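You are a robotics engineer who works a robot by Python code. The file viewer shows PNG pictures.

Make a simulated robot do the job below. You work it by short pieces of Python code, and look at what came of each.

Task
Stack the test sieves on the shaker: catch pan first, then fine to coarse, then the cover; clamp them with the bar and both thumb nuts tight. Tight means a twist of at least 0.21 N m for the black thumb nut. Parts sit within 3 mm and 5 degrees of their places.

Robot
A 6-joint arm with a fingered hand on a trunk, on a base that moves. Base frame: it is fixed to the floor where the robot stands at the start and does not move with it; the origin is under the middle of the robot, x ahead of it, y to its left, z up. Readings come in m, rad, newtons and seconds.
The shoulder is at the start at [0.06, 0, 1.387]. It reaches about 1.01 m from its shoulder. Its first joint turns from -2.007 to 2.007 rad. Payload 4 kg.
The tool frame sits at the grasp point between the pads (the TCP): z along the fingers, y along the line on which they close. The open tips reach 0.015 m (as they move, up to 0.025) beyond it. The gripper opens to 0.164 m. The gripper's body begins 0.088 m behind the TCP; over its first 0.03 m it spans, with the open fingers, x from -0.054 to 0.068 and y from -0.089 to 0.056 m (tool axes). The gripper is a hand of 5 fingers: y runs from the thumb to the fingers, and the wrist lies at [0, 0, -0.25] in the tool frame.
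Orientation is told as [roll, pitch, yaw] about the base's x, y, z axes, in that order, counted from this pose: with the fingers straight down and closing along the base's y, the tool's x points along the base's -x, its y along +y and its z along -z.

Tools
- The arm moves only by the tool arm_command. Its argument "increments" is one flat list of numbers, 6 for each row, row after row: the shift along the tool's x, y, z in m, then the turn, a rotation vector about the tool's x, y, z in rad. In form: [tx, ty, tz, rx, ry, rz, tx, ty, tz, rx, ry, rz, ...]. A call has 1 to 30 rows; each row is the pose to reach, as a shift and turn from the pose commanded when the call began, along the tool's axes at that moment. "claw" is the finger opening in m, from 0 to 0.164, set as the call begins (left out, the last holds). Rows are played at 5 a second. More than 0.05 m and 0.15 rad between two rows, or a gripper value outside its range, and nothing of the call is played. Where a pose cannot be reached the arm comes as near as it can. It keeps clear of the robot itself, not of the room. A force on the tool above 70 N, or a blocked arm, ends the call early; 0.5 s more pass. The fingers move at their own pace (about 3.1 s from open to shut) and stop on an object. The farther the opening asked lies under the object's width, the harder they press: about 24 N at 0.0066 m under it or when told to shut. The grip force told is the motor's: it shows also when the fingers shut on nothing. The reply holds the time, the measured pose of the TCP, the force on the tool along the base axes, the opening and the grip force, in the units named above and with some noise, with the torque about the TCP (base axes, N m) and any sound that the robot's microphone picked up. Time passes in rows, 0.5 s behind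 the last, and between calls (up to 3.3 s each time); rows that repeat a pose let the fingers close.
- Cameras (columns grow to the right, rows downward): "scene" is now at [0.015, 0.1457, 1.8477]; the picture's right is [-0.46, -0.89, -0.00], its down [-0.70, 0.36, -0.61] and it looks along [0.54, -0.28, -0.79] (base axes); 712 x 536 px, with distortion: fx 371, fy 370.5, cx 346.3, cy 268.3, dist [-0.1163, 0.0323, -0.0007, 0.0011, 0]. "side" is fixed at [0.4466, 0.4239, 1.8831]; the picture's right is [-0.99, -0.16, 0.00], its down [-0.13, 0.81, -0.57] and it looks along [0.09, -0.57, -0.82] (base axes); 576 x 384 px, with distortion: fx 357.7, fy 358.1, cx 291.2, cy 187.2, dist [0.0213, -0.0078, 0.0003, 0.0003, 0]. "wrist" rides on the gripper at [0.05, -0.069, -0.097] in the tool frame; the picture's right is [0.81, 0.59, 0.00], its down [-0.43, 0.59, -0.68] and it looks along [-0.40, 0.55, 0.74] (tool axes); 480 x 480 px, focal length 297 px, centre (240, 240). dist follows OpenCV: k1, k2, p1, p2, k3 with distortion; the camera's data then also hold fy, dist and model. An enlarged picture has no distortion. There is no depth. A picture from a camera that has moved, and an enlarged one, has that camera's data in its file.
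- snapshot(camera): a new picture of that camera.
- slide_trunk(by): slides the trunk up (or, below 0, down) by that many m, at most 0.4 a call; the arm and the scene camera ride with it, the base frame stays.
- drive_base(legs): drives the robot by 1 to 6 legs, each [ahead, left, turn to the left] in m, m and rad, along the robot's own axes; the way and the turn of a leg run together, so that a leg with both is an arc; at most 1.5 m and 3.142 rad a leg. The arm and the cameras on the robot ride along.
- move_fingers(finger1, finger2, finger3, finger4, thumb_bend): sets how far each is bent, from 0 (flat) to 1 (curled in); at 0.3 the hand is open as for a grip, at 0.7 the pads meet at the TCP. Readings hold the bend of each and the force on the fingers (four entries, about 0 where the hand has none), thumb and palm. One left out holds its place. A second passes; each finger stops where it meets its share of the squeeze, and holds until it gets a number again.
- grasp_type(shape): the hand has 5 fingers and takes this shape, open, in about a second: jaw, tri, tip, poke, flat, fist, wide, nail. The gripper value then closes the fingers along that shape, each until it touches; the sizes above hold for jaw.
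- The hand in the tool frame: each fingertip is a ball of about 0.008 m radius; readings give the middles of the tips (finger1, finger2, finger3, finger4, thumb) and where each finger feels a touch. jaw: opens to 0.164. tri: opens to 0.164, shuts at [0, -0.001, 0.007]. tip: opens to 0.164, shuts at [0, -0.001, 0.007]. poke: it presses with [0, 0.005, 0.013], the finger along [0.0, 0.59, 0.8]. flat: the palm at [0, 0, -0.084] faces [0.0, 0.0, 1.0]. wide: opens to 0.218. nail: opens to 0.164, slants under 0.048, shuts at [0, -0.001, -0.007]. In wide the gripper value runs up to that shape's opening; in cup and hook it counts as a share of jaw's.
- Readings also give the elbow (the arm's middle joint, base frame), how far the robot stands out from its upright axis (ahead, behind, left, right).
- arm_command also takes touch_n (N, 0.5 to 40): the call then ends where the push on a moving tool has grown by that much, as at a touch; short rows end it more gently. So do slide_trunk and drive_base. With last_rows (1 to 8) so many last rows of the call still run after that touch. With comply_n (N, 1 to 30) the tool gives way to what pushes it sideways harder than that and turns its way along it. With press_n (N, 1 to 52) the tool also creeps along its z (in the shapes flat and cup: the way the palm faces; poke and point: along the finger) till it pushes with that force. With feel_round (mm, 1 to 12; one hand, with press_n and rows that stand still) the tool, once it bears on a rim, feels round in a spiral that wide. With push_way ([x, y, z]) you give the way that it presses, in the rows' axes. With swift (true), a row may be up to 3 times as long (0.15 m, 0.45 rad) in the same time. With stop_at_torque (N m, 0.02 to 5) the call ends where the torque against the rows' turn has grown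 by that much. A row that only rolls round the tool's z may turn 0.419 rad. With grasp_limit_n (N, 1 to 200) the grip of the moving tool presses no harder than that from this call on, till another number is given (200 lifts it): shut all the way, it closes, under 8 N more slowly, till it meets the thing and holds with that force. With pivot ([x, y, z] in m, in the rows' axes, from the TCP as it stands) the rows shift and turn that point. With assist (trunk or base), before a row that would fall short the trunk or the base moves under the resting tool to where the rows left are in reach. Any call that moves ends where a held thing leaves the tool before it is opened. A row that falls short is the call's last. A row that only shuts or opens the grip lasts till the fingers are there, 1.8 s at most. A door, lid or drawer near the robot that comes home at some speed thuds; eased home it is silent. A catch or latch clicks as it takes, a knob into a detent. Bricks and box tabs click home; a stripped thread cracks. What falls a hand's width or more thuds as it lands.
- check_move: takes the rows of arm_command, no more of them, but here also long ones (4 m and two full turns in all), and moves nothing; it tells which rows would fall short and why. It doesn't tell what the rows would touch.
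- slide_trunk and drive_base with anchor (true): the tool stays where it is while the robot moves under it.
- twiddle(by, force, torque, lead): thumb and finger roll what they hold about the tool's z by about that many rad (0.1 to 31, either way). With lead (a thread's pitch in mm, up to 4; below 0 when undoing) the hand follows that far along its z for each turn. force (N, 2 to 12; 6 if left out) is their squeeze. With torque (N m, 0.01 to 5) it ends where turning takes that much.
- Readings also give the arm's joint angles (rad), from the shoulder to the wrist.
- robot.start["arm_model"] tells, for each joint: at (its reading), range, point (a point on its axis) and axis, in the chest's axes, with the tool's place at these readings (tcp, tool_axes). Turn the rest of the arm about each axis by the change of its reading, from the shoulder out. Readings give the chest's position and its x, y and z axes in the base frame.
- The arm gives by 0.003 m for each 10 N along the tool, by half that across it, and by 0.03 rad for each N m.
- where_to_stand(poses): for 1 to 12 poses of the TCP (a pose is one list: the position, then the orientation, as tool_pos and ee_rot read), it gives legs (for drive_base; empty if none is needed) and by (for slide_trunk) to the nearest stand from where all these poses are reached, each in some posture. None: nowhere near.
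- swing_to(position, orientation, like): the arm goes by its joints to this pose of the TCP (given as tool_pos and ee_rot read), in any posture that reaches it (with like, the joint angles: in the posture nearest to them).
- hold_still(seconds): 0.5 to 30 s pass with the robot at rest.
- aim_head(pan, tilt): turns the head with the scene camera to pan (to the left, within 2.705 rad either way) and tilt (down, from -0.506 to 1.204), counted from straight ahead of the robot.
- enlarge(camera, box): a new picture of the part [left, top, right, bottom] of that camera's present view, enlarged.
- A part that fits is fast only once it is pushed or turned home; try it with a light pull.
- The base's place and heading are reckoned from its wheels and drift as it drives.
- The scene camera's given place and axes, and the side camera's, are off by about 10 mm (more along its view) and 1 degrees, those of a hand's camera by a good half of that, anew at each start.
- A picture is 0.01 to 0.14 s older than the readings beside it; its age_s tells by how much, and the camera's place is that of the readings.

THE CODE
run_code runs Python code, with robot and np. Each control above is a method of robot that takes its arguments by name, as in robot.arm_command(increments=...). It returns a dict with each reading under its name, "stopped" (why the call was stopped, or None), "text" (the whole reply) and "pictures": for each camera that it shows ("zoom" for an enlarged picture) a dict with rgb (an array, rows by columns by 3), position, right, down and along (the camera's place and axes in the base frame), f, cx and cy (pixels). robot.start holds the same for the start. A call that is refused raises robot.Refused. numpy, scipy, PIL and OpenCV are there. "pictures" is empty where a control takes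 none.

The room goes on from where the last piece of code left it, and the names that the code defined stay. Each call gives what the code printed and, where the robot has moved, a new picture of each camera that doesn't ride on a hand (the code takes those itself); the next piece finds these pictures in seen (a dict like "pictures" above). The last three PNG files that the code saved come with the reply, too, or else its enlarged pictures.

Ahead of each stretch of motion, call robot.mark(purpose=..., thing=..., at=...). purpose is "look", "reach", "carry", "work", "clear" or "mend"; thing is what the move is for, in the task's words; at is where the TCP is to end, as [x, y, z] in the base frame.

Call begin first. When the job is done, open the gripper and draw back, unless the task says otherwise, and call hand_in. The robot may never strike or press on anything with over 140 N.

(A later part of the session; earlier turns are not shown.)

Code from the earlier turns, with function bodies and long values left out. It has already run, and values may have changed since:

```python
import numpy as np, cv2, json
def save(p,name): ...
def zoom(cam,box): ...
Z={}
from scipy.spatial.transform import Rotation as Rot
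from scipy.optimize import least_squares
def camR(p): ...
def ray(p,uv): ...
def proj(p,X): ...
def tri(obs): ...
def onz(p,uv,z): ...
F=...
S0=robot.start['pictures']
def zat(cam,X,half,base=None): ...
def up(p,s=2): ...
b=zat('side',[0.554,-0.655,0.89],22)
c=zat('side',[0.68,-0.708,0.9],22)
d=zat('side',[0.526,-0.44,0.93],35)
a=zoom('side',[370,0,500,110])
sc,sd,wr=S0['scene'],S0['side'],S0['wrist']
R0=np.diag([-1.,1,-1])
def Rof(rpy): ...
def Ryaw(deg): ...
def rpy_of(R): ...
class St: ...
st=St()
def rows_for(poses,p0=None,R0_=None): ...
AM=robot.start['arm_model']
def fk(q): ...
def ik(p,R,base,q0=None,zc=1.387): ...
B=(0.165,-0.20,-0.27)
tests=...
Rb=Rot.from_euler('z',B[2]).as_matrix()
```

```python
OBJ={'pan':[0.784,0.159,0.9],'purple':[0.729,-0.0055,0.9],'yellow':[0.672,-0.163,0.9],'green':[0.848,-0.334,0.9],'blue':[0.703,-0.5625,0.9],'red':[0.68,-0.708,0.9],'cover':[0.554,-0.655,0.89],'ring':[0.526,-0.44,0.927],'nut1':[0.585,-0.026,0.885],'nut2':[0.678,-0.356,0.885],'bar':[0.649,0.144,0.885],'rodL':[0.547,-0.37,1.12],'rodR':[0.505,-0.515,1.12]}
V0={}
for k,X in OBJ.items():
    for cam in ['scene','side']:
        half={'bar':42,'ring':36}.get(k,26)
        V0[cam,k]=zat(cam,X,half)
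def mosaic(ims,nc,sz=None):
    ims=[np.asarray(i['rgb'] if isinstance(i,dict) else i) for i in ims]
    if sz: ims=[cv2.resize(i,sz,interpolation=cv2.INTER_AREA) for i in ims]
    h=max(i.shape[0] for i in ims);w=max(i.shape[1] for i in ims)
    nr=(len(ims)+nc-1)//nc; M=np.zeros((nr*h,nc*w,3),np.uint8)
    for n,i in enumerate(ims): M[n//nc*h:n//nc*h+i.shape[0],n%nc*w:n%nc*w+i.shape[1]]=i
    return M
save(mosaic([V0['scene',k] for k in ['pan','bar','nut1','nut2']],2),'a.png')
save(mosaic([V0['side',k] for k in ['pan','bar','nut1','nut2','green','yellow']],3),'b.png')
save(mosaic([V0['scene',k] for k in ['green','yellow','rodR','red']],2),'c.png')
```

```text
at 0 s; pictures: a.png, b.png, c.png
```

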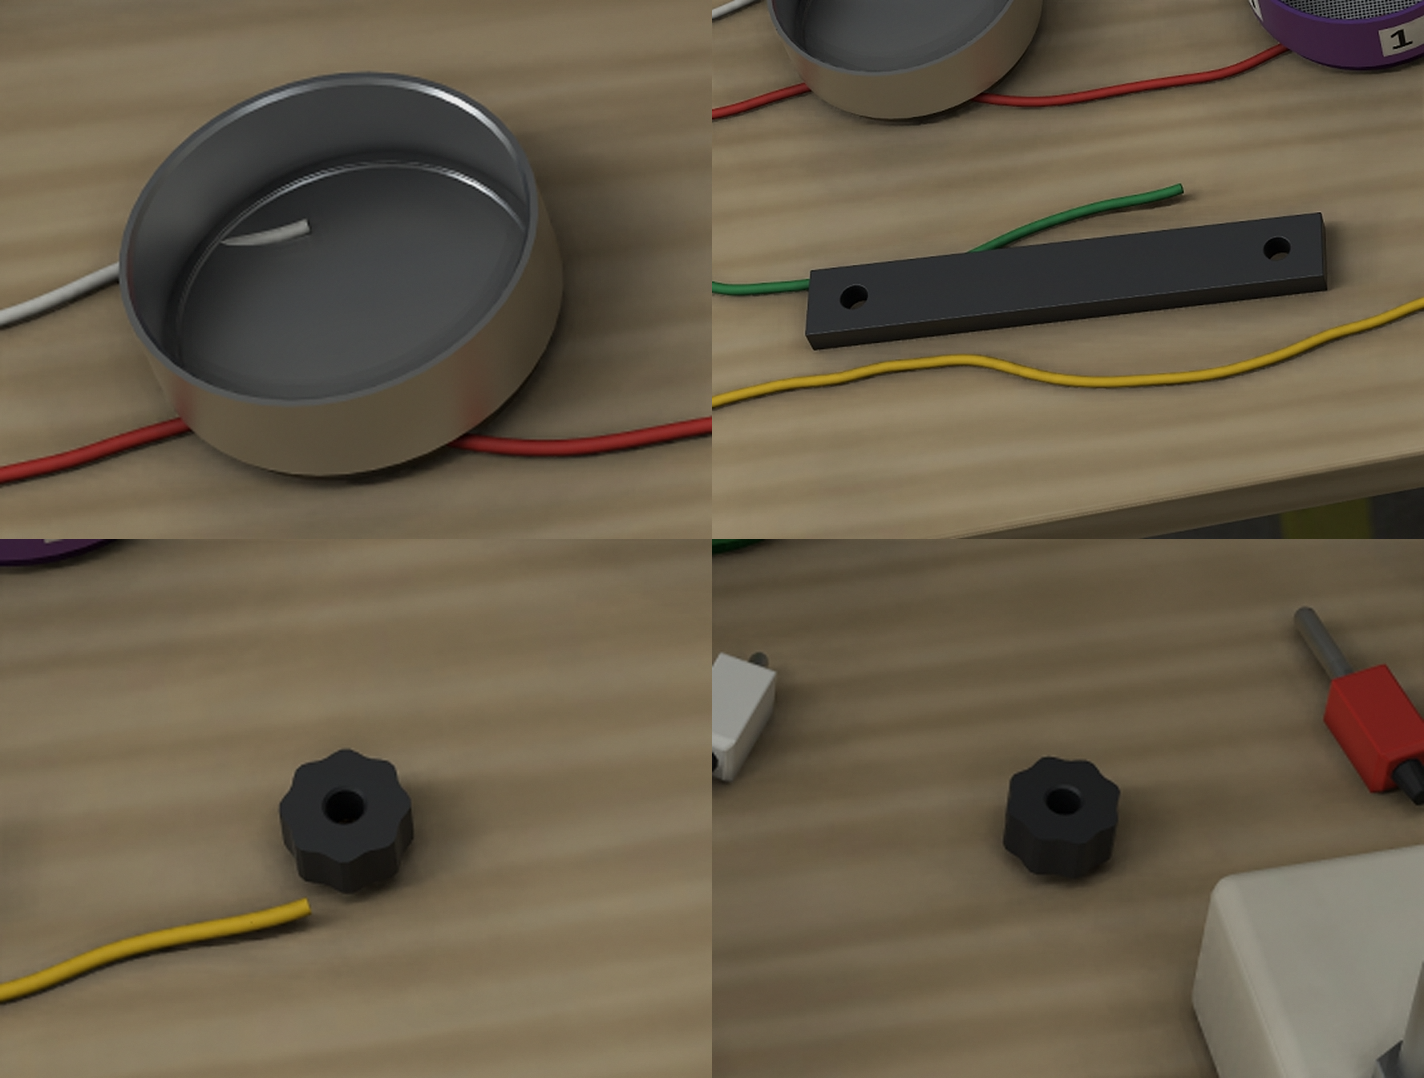

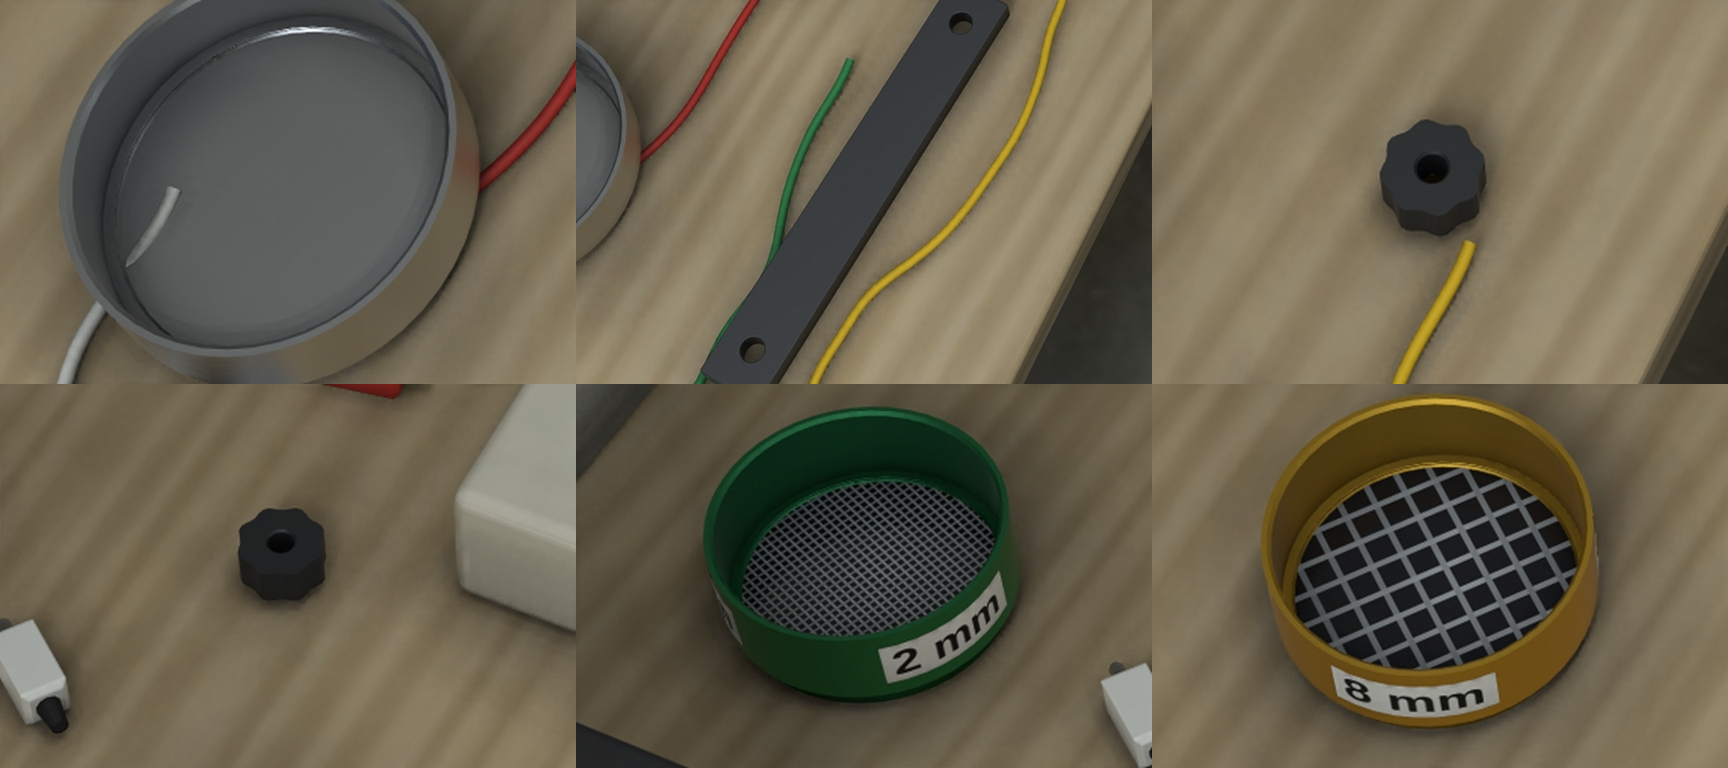

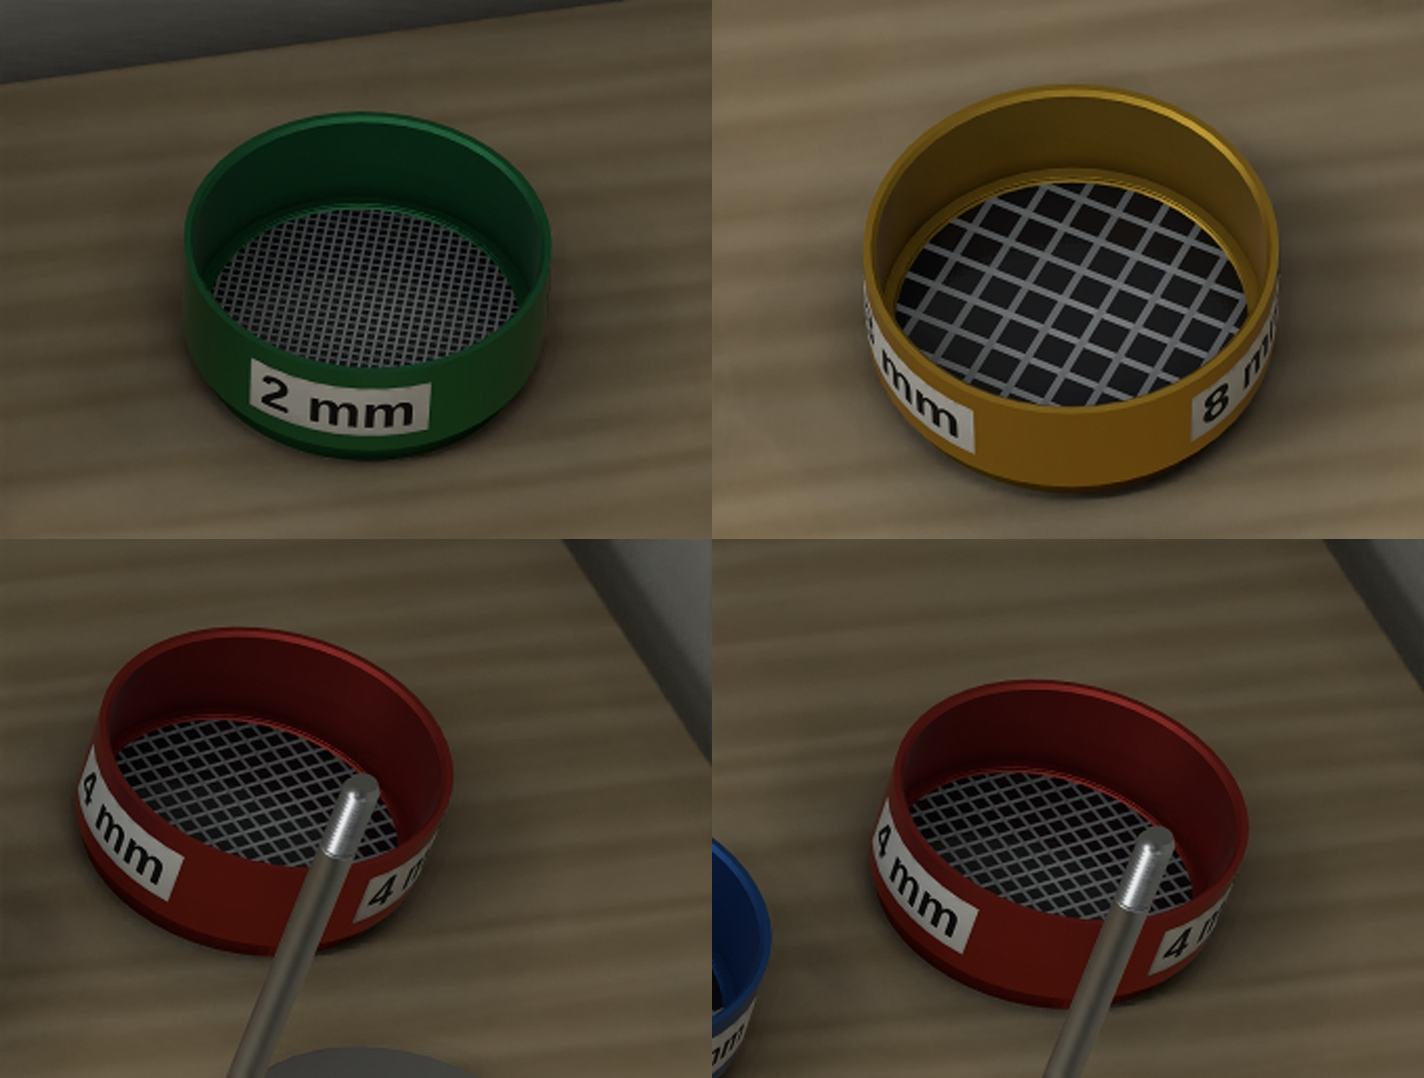

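```python
from scipy.spatial.transform import Slerp
from scipy.interpolate import PchipInterpolator
LOG=[]
def brief(r):
    print('t',r['time'],'stop',r['stopped'],'pos',np.round(r['tool_pos'],4),'rot',np.round(np.degrees(r['ee_rot']),2),'F',r['wrist_force'],'T',r['ft_torque'],'w',r['gripper_width'],'ff',r['finger_force'])
    for l in r['text'].split('\n'):
        if not any(l.startswith(k) for k in ['time','tool_pos','ee_rot','wrist_force','ft_torque','gripper_width','finger_force','shape','bend','finger forces','fingertips','joint angles','elbow','trunk travel','robot x','stands out','chest','head pan']): print('   |',l)
def sync(r): st.p=np.array(r['tool_pos'],float); st.R=Rof(r['ee_rot'])
def send(poses,**kw):
    r=robot.arm_command(increments=rows_for(poses),**kw); st.last=r; LOG.append(r)
    if r['stopped'] or 'press_n' in kw or 'comply_n' in kw: sync(r)
    else: st.p=np.array(poses[-1][0],float); st.R=poses[-1][1]
    brief(r); return r
def smooth(way,R1=None,vmax=0.045,wmax=0.13,corner=0.05,acc=0.018,turn=(0,1),vend=None):
    """rounded polyline from the commanded pose through way; eased speed"""
    P=[st.p]+[np.array(w,float) for w in way]; R1=st.R if R1 is None else R1
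    pts=[P[0]]
    for i in range(1,len(P)-1):
        a,b,c=P[i-1],P[i],P[i+1]; cr=corner[i-1] if hasattr(corner,'__len__') else corner
        la=min(cr,np.linalg.norm(b-a)*(0.5 if i>1 else 0.95)); lc=min(cr,np.linalg.norm(c-b)*(0.5 if i<len(P)-2 else 0.95))
        s=b+(a-b)/np.linalg.norm(a-b)*la; e=b+(c-b)/np.linalg.norm(c-b)*lc
        for t in np.linspace(0,1,15): pts.append((1-t)**2*s+2*t*(1-t)*b+t*t*e)
    pts.append(P[-1]); pts=np.array(pts)
    d=np.r_[0,np.cumsum(np.linalg.norm(np.diff(pts,axis=0),axis=1)+1e-9)]; L=d[-1]
    rv=Rot.from_matrix(st.R.T@R1).as_rotvec(); ang=np.linalg.norm(rv)
    for n in range(1,200):
        k=np.arange(n); v=np.minimum(np.minimum((k+1)*acc,(n-k)*acc*(1 if vend is None else vend)),vmax)
        if v.sum()<L: continue
        s=np.cumsum(v)/v.sum(); u=np.clip((s-turn[0])/(turn[1]-turn[0]),0,1)
        if np.max(np.diff(np.r_[0,u]))*ang<=wmax: break
    return [(np.array([np.interp(si*L,d,pts[:,j]) for j in range(3)]),st.R@Rot.from_rotvec(rv*ui).as_matrix()) for si,ui in zip(s,u)]
def go(way,R1=None,sm={},**kw):
    poses=smooth(way,R1,**sm); assert len(poses)<=30,len(poses)
    return send(poses,**kw)
poses=smooth([(0.34,-0.30,1.29),(0.365,-0.11,1.275)],Ryaw(-54.5),corner=0.15)
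print(len(poses),robot.check_move(increments=rows_for(poses))['text'])
robot.mark(purpose='reach',thing='catch pan',at=[0.784,0.159,0.9])
r=send(poses)
W1=r['pictures']; print(W1.keys())
Hpre=zat('side',np.array(r['tool_pos'])+[0,0,0.04],65); rpre=r
th=-0.27; dxy=np.array([0.165,-0.20]); c,s=np.cos(th/2),np.sin(th/2)
leg=np.array([[c,s],[-s,c]])@dxy/(np.sin(th/2)/(th/2)); print(leg)
r=robot.drive_base(legs=[[float(leg[0]),float(leg[1]),th]]); st.last=r; sync(r); print(r['text'])
w=robot.snapshot(camera='wrist')['pictures']['wrist']; save(up(w,2),'a.png')
```

```text
10 every row is in reach
fingertips at the last pose, as now bent (base frame): [[0.293, -0.058, 1.268], [0.394, -0.025, 1.268], [0.455, -0.111, 1.268], [0.392, -0.196, 1.268], [0.292, -0.163, 1.268]]
t 3.1 stop None pos [ 0.3629 -0.1117  1.2751] rot [  0.06  -0.17 -54.55] F [-0.5, 0.4, 0.1] T [-0.01, -0.02, -0.02] w 0.1641 ff 0.1
   | joints allow a turn about the tool's z of: [3.84, -1.92]
dict_keys([])
[ 0.1909964  -0.17650852]
time: 5.4
tool_pos: [0.4884, -0.4018, 1.2753]
ee_rot: [-0.002, -0.001, -1.212]
wrist_force: [0.4, -0.1, 0.4]
ft_torque: [-0.03, -0.01, 0.0]
gripper_width: 0.1641
finger_force: 0.1
shape: jaw
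bend: [0.3, 0.3, 0.3, 0.3, 0.3]
finger forces: [0.1, 0.0, 0.0, 0.0, 0.0, 0.1]
fingertips: [[0.0851, -0.0278, 0.0058], [0.0534, 0.0731, 0.0075], [-0.0535, 0.0732, 0.0068], [-0.0841, -0.0273, 0.0071], [0.0004, -0.0906, 0.0072]]
joint angles: [0.353, -0.164, 0.0, 2.393, -0.003, 0.913, -0.969]
elbow: [0.2091, -0.203, 1.7398]
trunk travel left (down, up): [-0.915, 0.075]
robot x, y, heading: [0.1643, -0.2003, -0.259]
stands out: [0.465, 0.331, 0.318, 0.314]
chest position: [0.1655, -0.1985, 1.3871]
chest axes: [[0.9663, -0.2573, -0.0007], [0.2573, 0.9663, -0.0003], [0.0007, 0.0001, 1.0]]
head pan, tilt: [-0.478, 0.909]
at 5 s; pictures: scene, side, a.png
```

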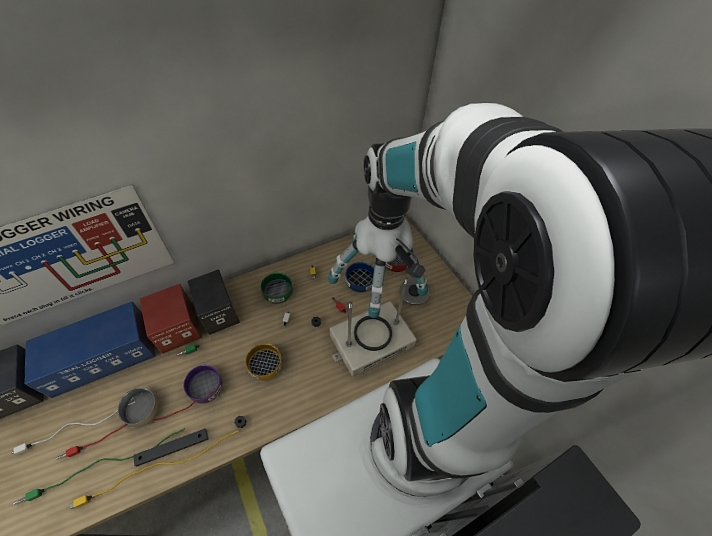

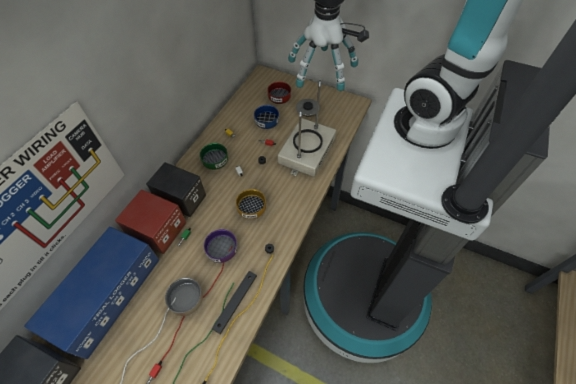

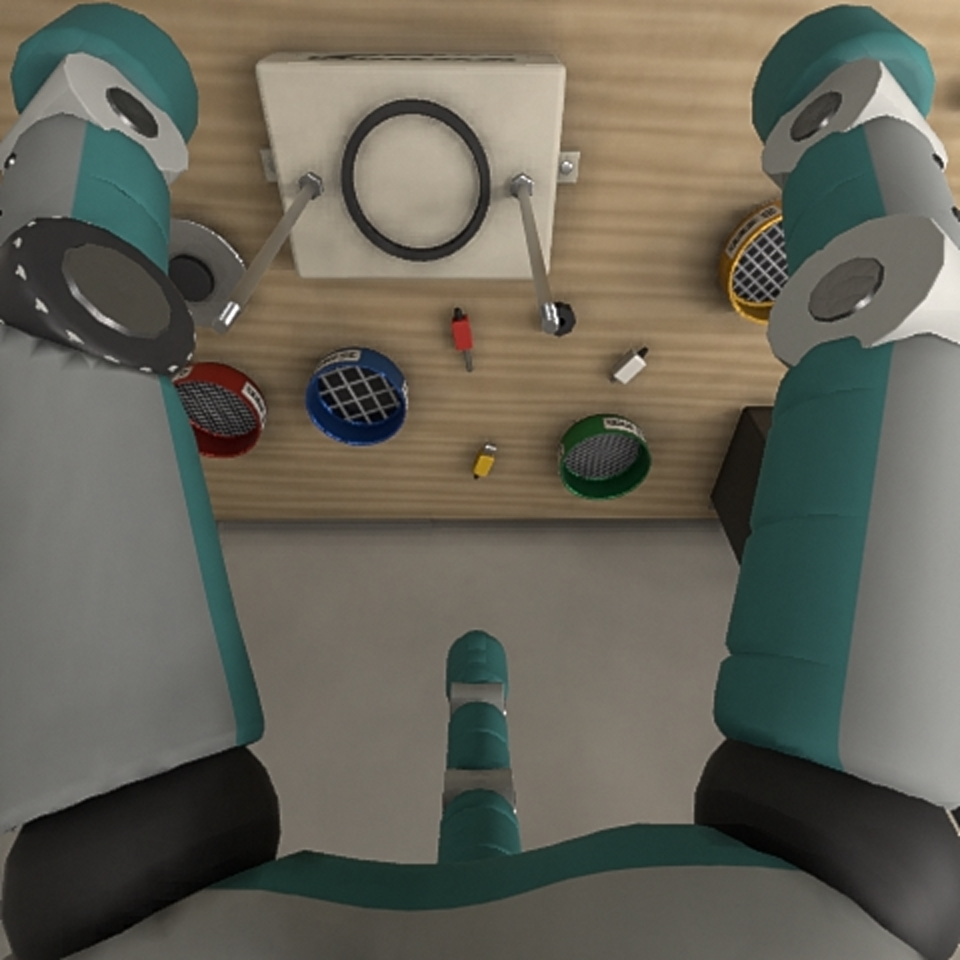

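```python
def snapall():
    return {c:robot.snapshot(camera=c)['pictures'][c] for c in ['scene','side','wrist']}
S1=snapall(); r1=st.last
def zobj(cam,X,rad,base):
    p=base[cam]; X=np.array(X,float); uv=proj(p,X)[0]; dep=(X-p['position'])@p['along']
    H,W=p['rgb'].shape[:2]; h=p['f']*rad/dep
    box=[uv[0]-h,uv[1]-h,uv[0]+h,uv[1]+h]
    box=[float(np.clip(box[0],0,W-8)),float(np.clip(box[1],0,H-8)),float(np.clip(box[2],8,W)),float(np.clip(box[3],8,H))]
    return zoom(cam,box)
V1={}
for k,X in OBJ.items():
    rad={'bar':0.11,'ring':0.1,'nut1':0.04,'nut2':0.04,'rodL':0.04,'rodR':0.04}.get(k,0.07)
    V1['scene',k]=zobj('scene',X,rad,S1)
    if k in ['green','blue','red','cover','ring','nut2','rodL','rodR','yellow']: V1['wrist',k]=zobj('wrist',X,rad,S1)
for c in ['scene','side']: V1[c,'hand']=zobj(c,st.p+[0,0,0.04],0.14,S1)
V0['side','pan']=zobj('side',OBJ['pan'],0.07,S1);V0['side','bar']=zobj('side',OBJ['bar'],0.11,S1)
save(mosaic([V1['wrist',k] for k in ['ring','rodL','rodR','blue','green','cover']],3),'a.png')
save(mosaic([V1['scene',k] for k in ['ring','rodL','rodR','hand']],2),'b.png')
save(up(V1['side','hand'],2),'c.png')
print({k:(v['f'],v['rgb'].shape) for k,v in V1.items()})
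print(S1['wrist']['position'],V1['wrist','ring']['position'],V1['wrist','blue']['position'],S1['wrist']['along'],V1['wrist','blue']['along'])
```

```text
{('scene', 'pan'): (3076.0, (539, 712, 3)), ('scene', 'purple'): (3378.3, (539, 712, 3)), ('scene', 'yellow'): (3645.6, (539, 712, 3)), ('wrist', 'yellow'): (1655.5, (480, 480, 3)), ('scene', 'green'): (4357.2, (539, 712, 3)), ('wrist', 'green'): (2156.4, (480, 480, 3)), ('scene', 'blue'): (4511.4, (539, 712, 3)), ('wrist', 'blue'): (1974.2, (480, 480, 3)), ('scene', 'red'): (4687.2, (539, 712, 3)), ('wrist', 'red'): (2013.3, (480, 480, 3)), ('scene', 'cover'): (4392.4, (539, 712, 3)), ('wrist', 'cover'): (1723.6, (480, 480, 3)), ('scene', 'ring'): (2706.9, (539, 712, 3)), ('wrist', 'ring'): (1003.8, (480, 480, 3)), ('scene', 'nut1'): (5155.9, (539, 712, 3)), ('scene', 'nut2'): (5155.9, (539, 712, 3)), ('wrist', 'nut2'): (3195.9, (480, 480, 3)), ('scene', 'bar'): (1822.8, (539, 712, 3)), ('scene', 'rodL'): (5155.9, (539, 712, 3)), ('wrist', 'rodL'): (1663.2, (480, 480, 3)), ('scene', 'rodR'): (5155.9, (539, 712, 3)), ('wrist', 'rodR'): (1657.4, (480, 480, 3)), ('scene', 'hand'): (1294.3, (539, 712, 3)), ('side', 'hand'): (1293.8, (384, 576, 3))}
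[ 0.406  -0.378   1.3736] [ 0.406  -0.378   1.3736] [ 0.406  -0.378   1.3736] [ 0.651  -0.1812 -0.7371] [ 0.651  -0.1812 -0.7371]
at 5 s; pictures: a.png, b.png, c.png
```

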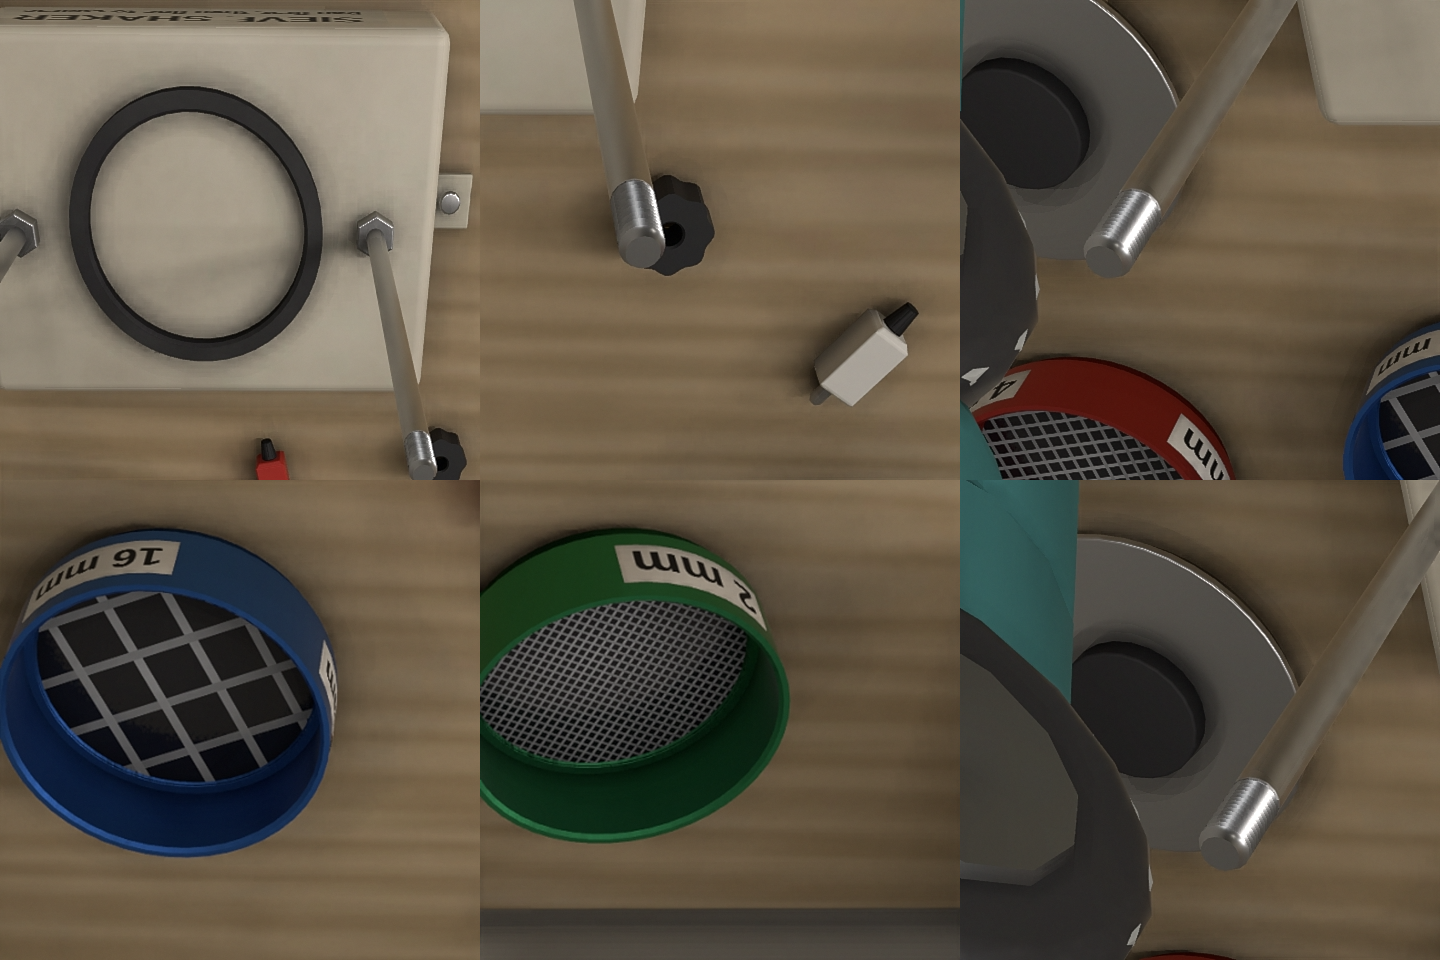

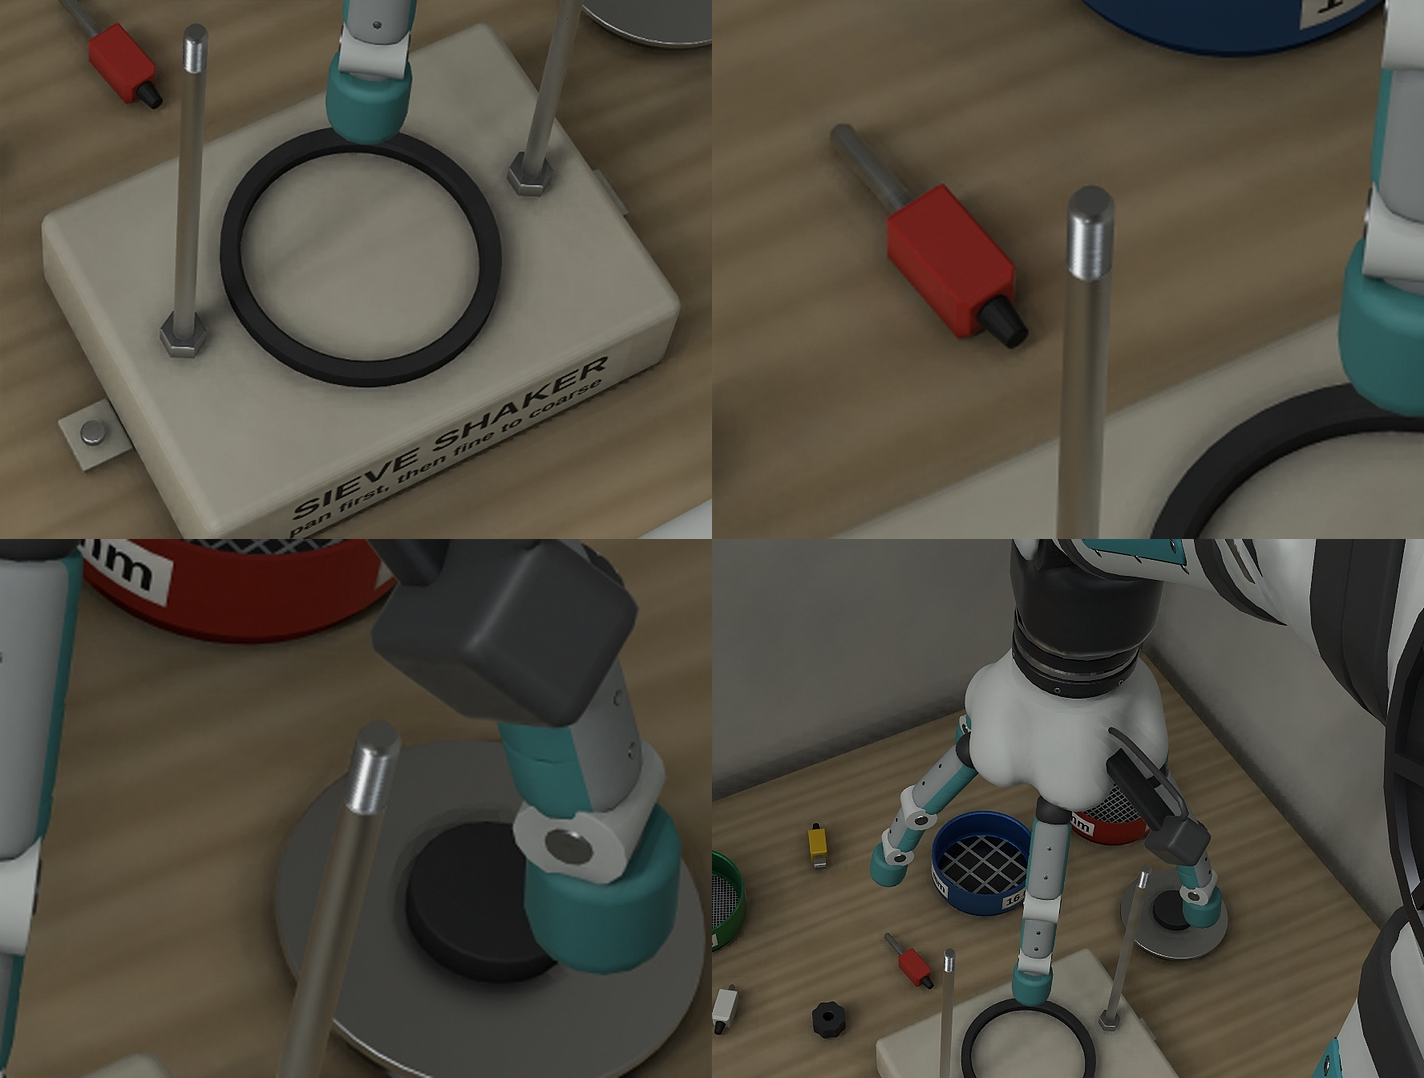

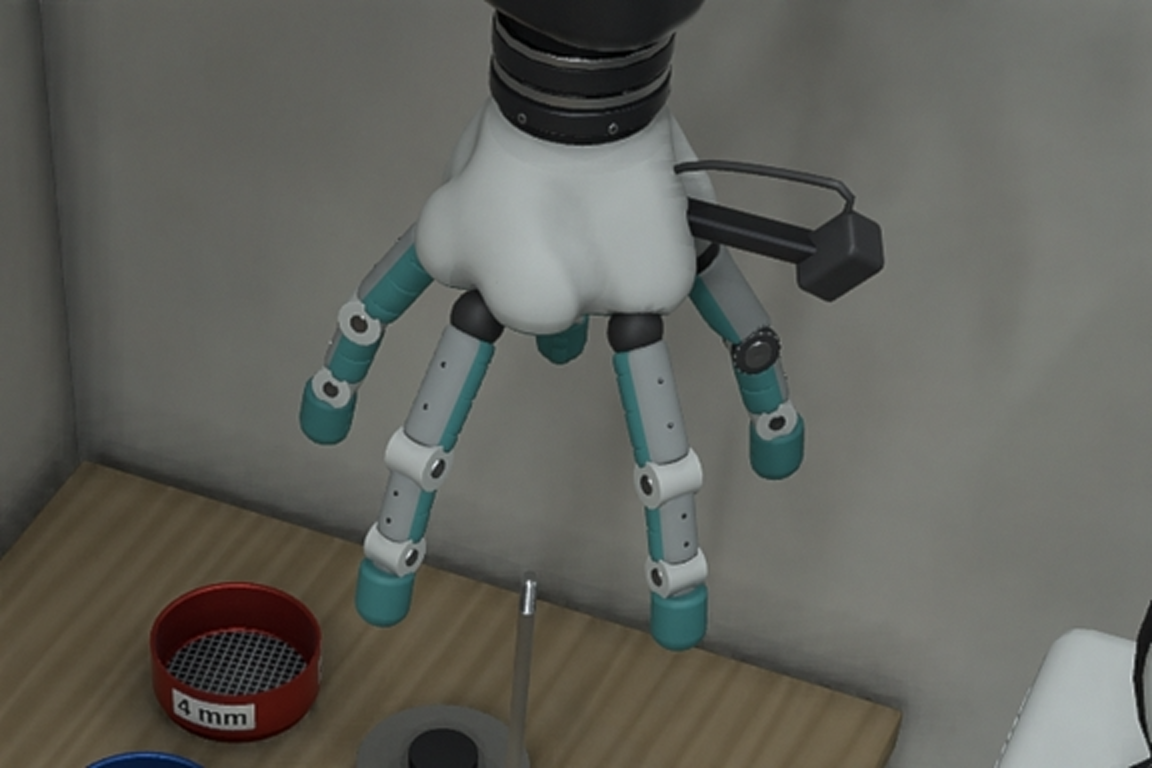

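```python
P={};PRI={}
def addp(n,v,sig=None,mean=None):
    P[n]=np.atleast_1d(np.array(v,float)).copy()
    if sig is not None: PRI[n]=(np.atleast_1d(np.array(v if mean is None else mean,float)).copy(),np.broadcast_to(np.array(sig,float),P[n].shape).copy())
addp('c_side',np.zeros(6),[.02,.02,.02,.03,.03,.03]);addp('c_scene0',np.zeros(6),[.02,.02,.02,.03,.03,.03])
addp('c_scene',np.zeros(6),[.007,.007,.012,.012,.012,.012]);addp('c_wrist',np.zeros(6),[.004,.004,.006,.007,.007,.007])
_cr={}
def camof(pic,g,Q=None):
    Q=P if Q is None else Q
    if '_R' not in pic: pic['_R']=camR(pic)
    R=pic['_R']; o=np.array(pic['position'],float)
    for gg in (g if isinstance(g,tuple) else (g,)):
        c=Q[gg]; o=o+R@c[:3]; R=R@cv2.Rodrigues(np.ascontiguousarray(c[3:]))[0]
    return o,R
def pj(pic,g,X,Q=None):
    o,R=camof(pic,g,Q); c=(np.atleast_2d(X)-o)@R
    return np.c_[pic['f']*c[:,0]/c[:,2]+pic['cx'],pic['f']*c[:,1]/c[:,2]+pic['cy']]
def cal(pic,g):
    o,R=camof(pic,g); q={k:v for k,v in pic.items() if k!='_R'}; q.update(position=o,right=R[:,0],down=R[:,1],along=R[:,2]); return q
OBS={}   # name -> (deps, fn(Q)->residuals)
def addpt(name,pic,g,fx,uv,deps,sig=0.0006):
    uv=np.array(uv,float); o,R=camof(pic,g); dep=abs((fx(P)-o)@R[:,2]); s=max(sig*pic['f']/dep,0.7)
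    OBS[name]=(list(deps)+list(g if isinstance(g,tuple) else (g,)),lambda Q:((pj(pic,g,fx(Q),Q)[0]-uv)/s))
def solve(free=None,obs=None,loss='soft_l1',it=30):
    obs=[k for k in OBS] if obs is None else obs
    used=set(d for k in obs for d in OBS[k][0])
    free=[n for n in P if n in used] if free is None else free
    obs=[k for k in obs if set(OBS[k][0])&set(free)]
    idx={};n=0
    for f in free: idx[f]=slice(n,n+len(P[f])); n+=len(P[f])
    for _ in range(it):
        A=np.zeros((n,n));b=np.zeros(n)
        for k in obs:
            deps,fn=OBS[k]; r=fn(P); w=1/np.sqrt(1+(r/1.5)**2) if loss=='soft_l1' else 1/(1+(r/1.5)**2)
            cols=[];J=[]
            for d in dict.fromkeys(deps):
                if d not in idx: continue
                for j in range(len(P[d])):
                    old=P[d][j];P[d][j]=old+1e-6;J.append((fn(P)-r)/1e-6);P[d][j]=old;cols.append(idx[d].start+j)
            J=np.array(J).T; A[np.ix_(cols,cols)]+=J.T@(J*w[:,None]); b[cols]-=J.T@(r*w)
        for f in free:
            m,s=PRI.get(f,(P[f],np.ones(len(P[f])))); ii=np.arange(n)[idx[f]]; A[ii,ii]+=1/s**2; b[ii]-=(P[f]-m)/s**2
        dx=np.linalg.solve(A,b)
        for f in free: P[f]=P[f]+dx[idx[f]]
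        if np.abs(dx).max()<5e-6: break
    C=np.linalg.inv(A); return {f:np.sqrt(np.diag(C))[idx[f]] for f in free}
for k in ['pan','purple','yellow','green','blue','red','cover','nut1','nut2']: addp(k,OBJ[k][:2])
addp('zt',0.875);addp('Hs',0.038,0.004);addp('Hp',0.038,0.004);addp('Hn',0.015,0.004);addp('Hk',0.02,0.005)
addp('shk',[0.526,-0.44,np.radians(74)]);addp('dr',0.075,0.0005);addp('zring',0.052);addp('zhex',0.052);addp('zrod',0.255);addp('screw',[0.5566,-0.3289,0.88])
addp('bar',[0.649,0.144,np.radians(71)]);addp('Hb',0.01,0.003)
def top(k,h): return lambda Q:np.r_[Q[k][:2],Q['zt']+Q[h]]
def along(k,s,h): return lambda Q:np.r_[Q[k][:2]+s*Q['dr']*np.array([np.cos(Q[k][2]),np.sin(Q[k][2])]),Q['zt']+Q[h]]
FX={k:(top(k,'Hs'),[k,'zt','Hs']) for k in ['purple','yellow','green','blue','red']}
FX.update(pan=(top('pan','Hp'),['pan','zt','Hp']),knob=(top('cover','Hk'),['cover','zt','Hk']),nut1=(top('nut1','Hn'),['nut1','zt','Hn']),nut2=(top('nut2','Hn'),['nut2','zt','Hn']),ring=(top('shk','zring'),['shk','zt','zring']),
 rodL_top=(along('shk',1,'zrod'),['shk','dr','zt','zrod']),rodR_top=(along('shk',-1,'zrod'),['shk','dr','zt','zrod']),rodL_base=(along('shk',1,'zhex'),['shk','dr','zt','zhex']),rodR_base=(along('shk',-1,'zhex'),['shk','dr','zt','zhex']),
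 holeL=(along('bar',1,'Hb'),['bar','dr','zt','Hb']),holeR=(along('bar',-1,'Hb'),['bar','dr','zt','Hb']),screw=(lambda Q:Q['screw'],['screw']))
def pt(tag,k,pic,g,uv,sig=0.0006): addpt((tag,k),pic,g,FX[k][0],uv,FX[k][1],sig)
for k,v in F.items():
    for a,uv in v: pt('init'+a,k,Z[a],'c_scene0' if a[0]=='s' else 'c_side',uv,0.0015)
pt('init0','green',V0['scene','green'],'c_scene0',(368,238),.0015);pt('init0','yellow',V0['scene','yellow'],'c_scene0',(359,248),.0015)
pt('initd','green',V0['side','green'],'c_side',(282,141),.0015);pt('initd','yellow',V0['side','yellow'],'c_side',(277,152),.0015)
pt('w1','rodL_base',V1['wrist','ring'],'c_wrist',(376,236));pt('w1','screw',V1['wrist','ring'],'c_wrist',(450,203));pt('initw1','ring',V1['wrist','ring'],'c_wrist',(196,224),.0015)
pt('w1','rodL_top',V1['wrist','rodL'],'c_wrist',(162,247));pt('w1','nut2',V1['wrist','rodL'],'c_wrist',(192,234));pt('w1','rodR_top',V1['wrist','rodR'],'c_wrist',(147,260))
pt('initw1','blue',V1['wrist','blue'],'c_wrist',(165,238),.0015);pt('initw1','green',V1['wrist','green'],'c_wrist',(135,237),.0015)
pt('s1','rodL_base',V1['scene','ring'],'c_scene',(183,331));pt('s1','rodR_base',V1['scene','ring'],'c_scene',(530,171));pt('s1','screw',V1['scene','ring'],'c_scene',(93,431));pt('inits1','ring',V1['scene','ring'],'c_scene',(361,252),.0015)
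pt('s1','rodL_top',V1['scene','rodL'],'c_scene',(379,201));pt('s1','rodR_top',V1['scene','rodR'],'c_scene',(378,197));pt('s1','nut2',V1['scene','hand'],'c_scene',(116,476),.001)
# fingertips
def tipw(r,i): return np.array(r['tool_pos'])+Rof(r['ee_rot'])@np.array(r['fingertips'][i])
for i in range(5): print(i,pj(V1['side','hand'],'c_side',tipw(r1,i))*2,pj(V1['scene','hand'],'c_scene',tipw(r1,i)))
sg=solve()
for k in P: print(k,P[k].round(4),sg.get(k,np.zeros(1)).round(4))
for i in range(5): print(i,pj(V1['side','hand'],'c_side',tipw(r1,i))*2,pj(V1['scene','hand'],'c_scene',tipw(r1,i)))
print({k:np.round(v[1](P),1).tolist() for k,v in OBS.items()})
save(mosaic([V1['scene',k] for k in ['pan','purple','bar','nut1']],2),'a.png')
```

```text
0 [[699.76960513 626.28670338]] [[329.83363462 459.32420099]]
1 [[406.15419445 609.73815845]] [[185.84425968 344.06326756]]
2 [[346.53139436 429.25534392]] [[270.204849   213.14037954]]
3 [[579.54742474 352.02510557]] [[447.19691056 237.01062266]]
4 [[796.71365843 463.25445354]] [[501.08379286 384.85130986]]
c_side [ 0.006  -0.0217  0.0114 -0.0165  0.0023 -0.0023] [0.0083 0.0076 0.0078 0.006  0.0061 0.006 ]
c_scene0 [ 0.002  -0.0054  0.0135 -0.0049  0.0126 -0.0047] [0.0072 0.0068 0.0072 0.0056 0.0058 0.0059]
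c_scene [-0.0026  0.0024  0.0079 -0.004   0.0116 -0.0034] [0.0044 0.0044 0.0061 0.0045 0.0044 0.0053]
c_wrist [ 0.0004  0.0002 -0.0037 -0.0007  0.0092  0.0046] [0.0035 0.0035 0.0052 0.0035 0.0047 0.0046]
pan [0.7831 0.1427] [0.0065 0.0058]
purple [ 0.7257 -0.0216] [0.0055 0.005 ]
yellow [ 0.6691 -0.1812] [0.005  0.0045]
green [ 0.8442 -0.3559] [0.0058 0.0049]
blue [ 0.6984 -0.5781] [0.0056 0.0051]
red [ 0.6756 -0.7244] [0.0061 0.0061]
cover [ 0.5493 -0.6709] [0.0056 0.0063]
nut1 [ 0.5802 -0.0409] [0.005  0.0047]
nut2 [ 0.6737 -0.3708] [0.005  0.0043]
zt [0.8646] [0.0071]
Hs [0.0351] [0.0025]
Hp [0.0372] [0.0032]
Hn [0.0189] [0.0026]
Hk [0.0196] [0.0038]
shk [ 0.5209 -0.4519  1.2976] [0.0045 0.004  0.0067]
dr [0.0753] [0.0005]
zring [0.0554] [0.0033]
zhex [0.0566] [0.0031]
zrod [0.2634] [0.0038]
screw [ 0.552  -0.3436  0.8699] [0.0046 0.0041 0.0068]
bar [0.6452 0.1282 1.2321] [0.0057 0.0055 0.013 ]
Hb [0.01] [0.0025]
0 [[684.56533944 634.04563176]] [[320.52477833 451.44735456]]
1 [[386.29713476 615.81816441]] [[175.04094491 334.83031189]]
2 [[327.11236641 428.06176274]] [[260.39404589 203.14433691]]
3 [[564.78642554 348.46179334]] [[438.8325711  227.90308885]]
4 [[784.59467255 464.81652629]] [[493.09885944 376.82792232]]
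{('initsA', 'rodL_top'): [0.1, 0.6], ('initdA', 'rodL_top'): [-0.0, -1.0], ('initsA', 'rodR_top'): [0.1, 0.1], ('initdA', 'rodR_top'): [-0.1, 0.1], ('initsA', 'rodL_base'): [0.0, -0.3], ('initdA', 'rodL_base'): [0.1, 0.1], ('initsA', 'rodR_base'): [0.1, -0.8], ('initdA', 'rodR_base'): [0.2, -0.5], ('initsA', 'ring'): [-0.2, -0.1], ('initdA', 'ring'): [-0.0, 0.8], ('initsA', 'knob'): [0.1, -0.3], ('initdA', 'knob'): [0.1, 0.2], ('initsA', 'red'): [-0.1, 0.4], ('initdA', 'red'): [-0.1, -0.3], ('initsA', 'blue'): [0.3, -0.2], ('initdA', 'blue'): [0.2, 0.5], ('initsA', 'nut2'): [-0.4, 0.1], ('initdA', 'nut2'): [-0.4, 0.2], ('initsA', 'screw'): [0.2, -0.1], ('initdA', 'screw'): [-0.3, 0.4], ('initsB', 'pan'): [0.0, -0.4], ('initd_left', 'pan'): [0.2, 0.2], ('initsB', 'purple'): [-0.1, 0.3], ('initd_left', 'purple'): [-0.1, -0.2], ('initsB', 'nut1'): [0.0, -0.1], ('initd_left', 'nut1'): [0.1, 0.1], ('initsB', 'holeL'): [0.1, 0.0], ('initd_left', 'holeL'): [0.2, -0.4], ('initsB', 'holeR'): [-0.3, 0.1], ('initd_left', 'holeR'): [-0.2, 0.2], ('init0', 'green'): [0.2, 0.7], ('init0', 'yellow'): [-0.1, 0.1], ('initd', 'green'): [0.1, -0.4], ('initd', 'yellow'): [-0.0, -0.1], ('w1', 'rodL_base'): [0.1, -0.6], ('w1', 'screw'): [0.1, -0.3], ('initw1', 'ring'): [0.7, 2.6], ('w1', 'rodL_top'): [-0.5, 0.6], ('w1', 'nut2'): [-0.2, -0.1], ('w1', 'rodR_top'): [0.1, -0.5], ('initw1', 'blue'): [0.1, 0.3], ('initw1', 'green'): [0.5, 0.8], ('s1', 'rodL_base'): [0.2, 0.3], ('s1', 'rodR_base'): [0.1, 0.2], ('s1', 'screw'): [-0.0, -0.4], ('inits1', 'ring'): [-0.2, -0.2], ('s1', 'rodL_top'): [-0.3, 0.0], ('s1', 'rodR_top'): [-0.1, -0.0], ('s1', 'nut2'): [0.2, 0.0]}
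at 5 s; pictures: a.png
```

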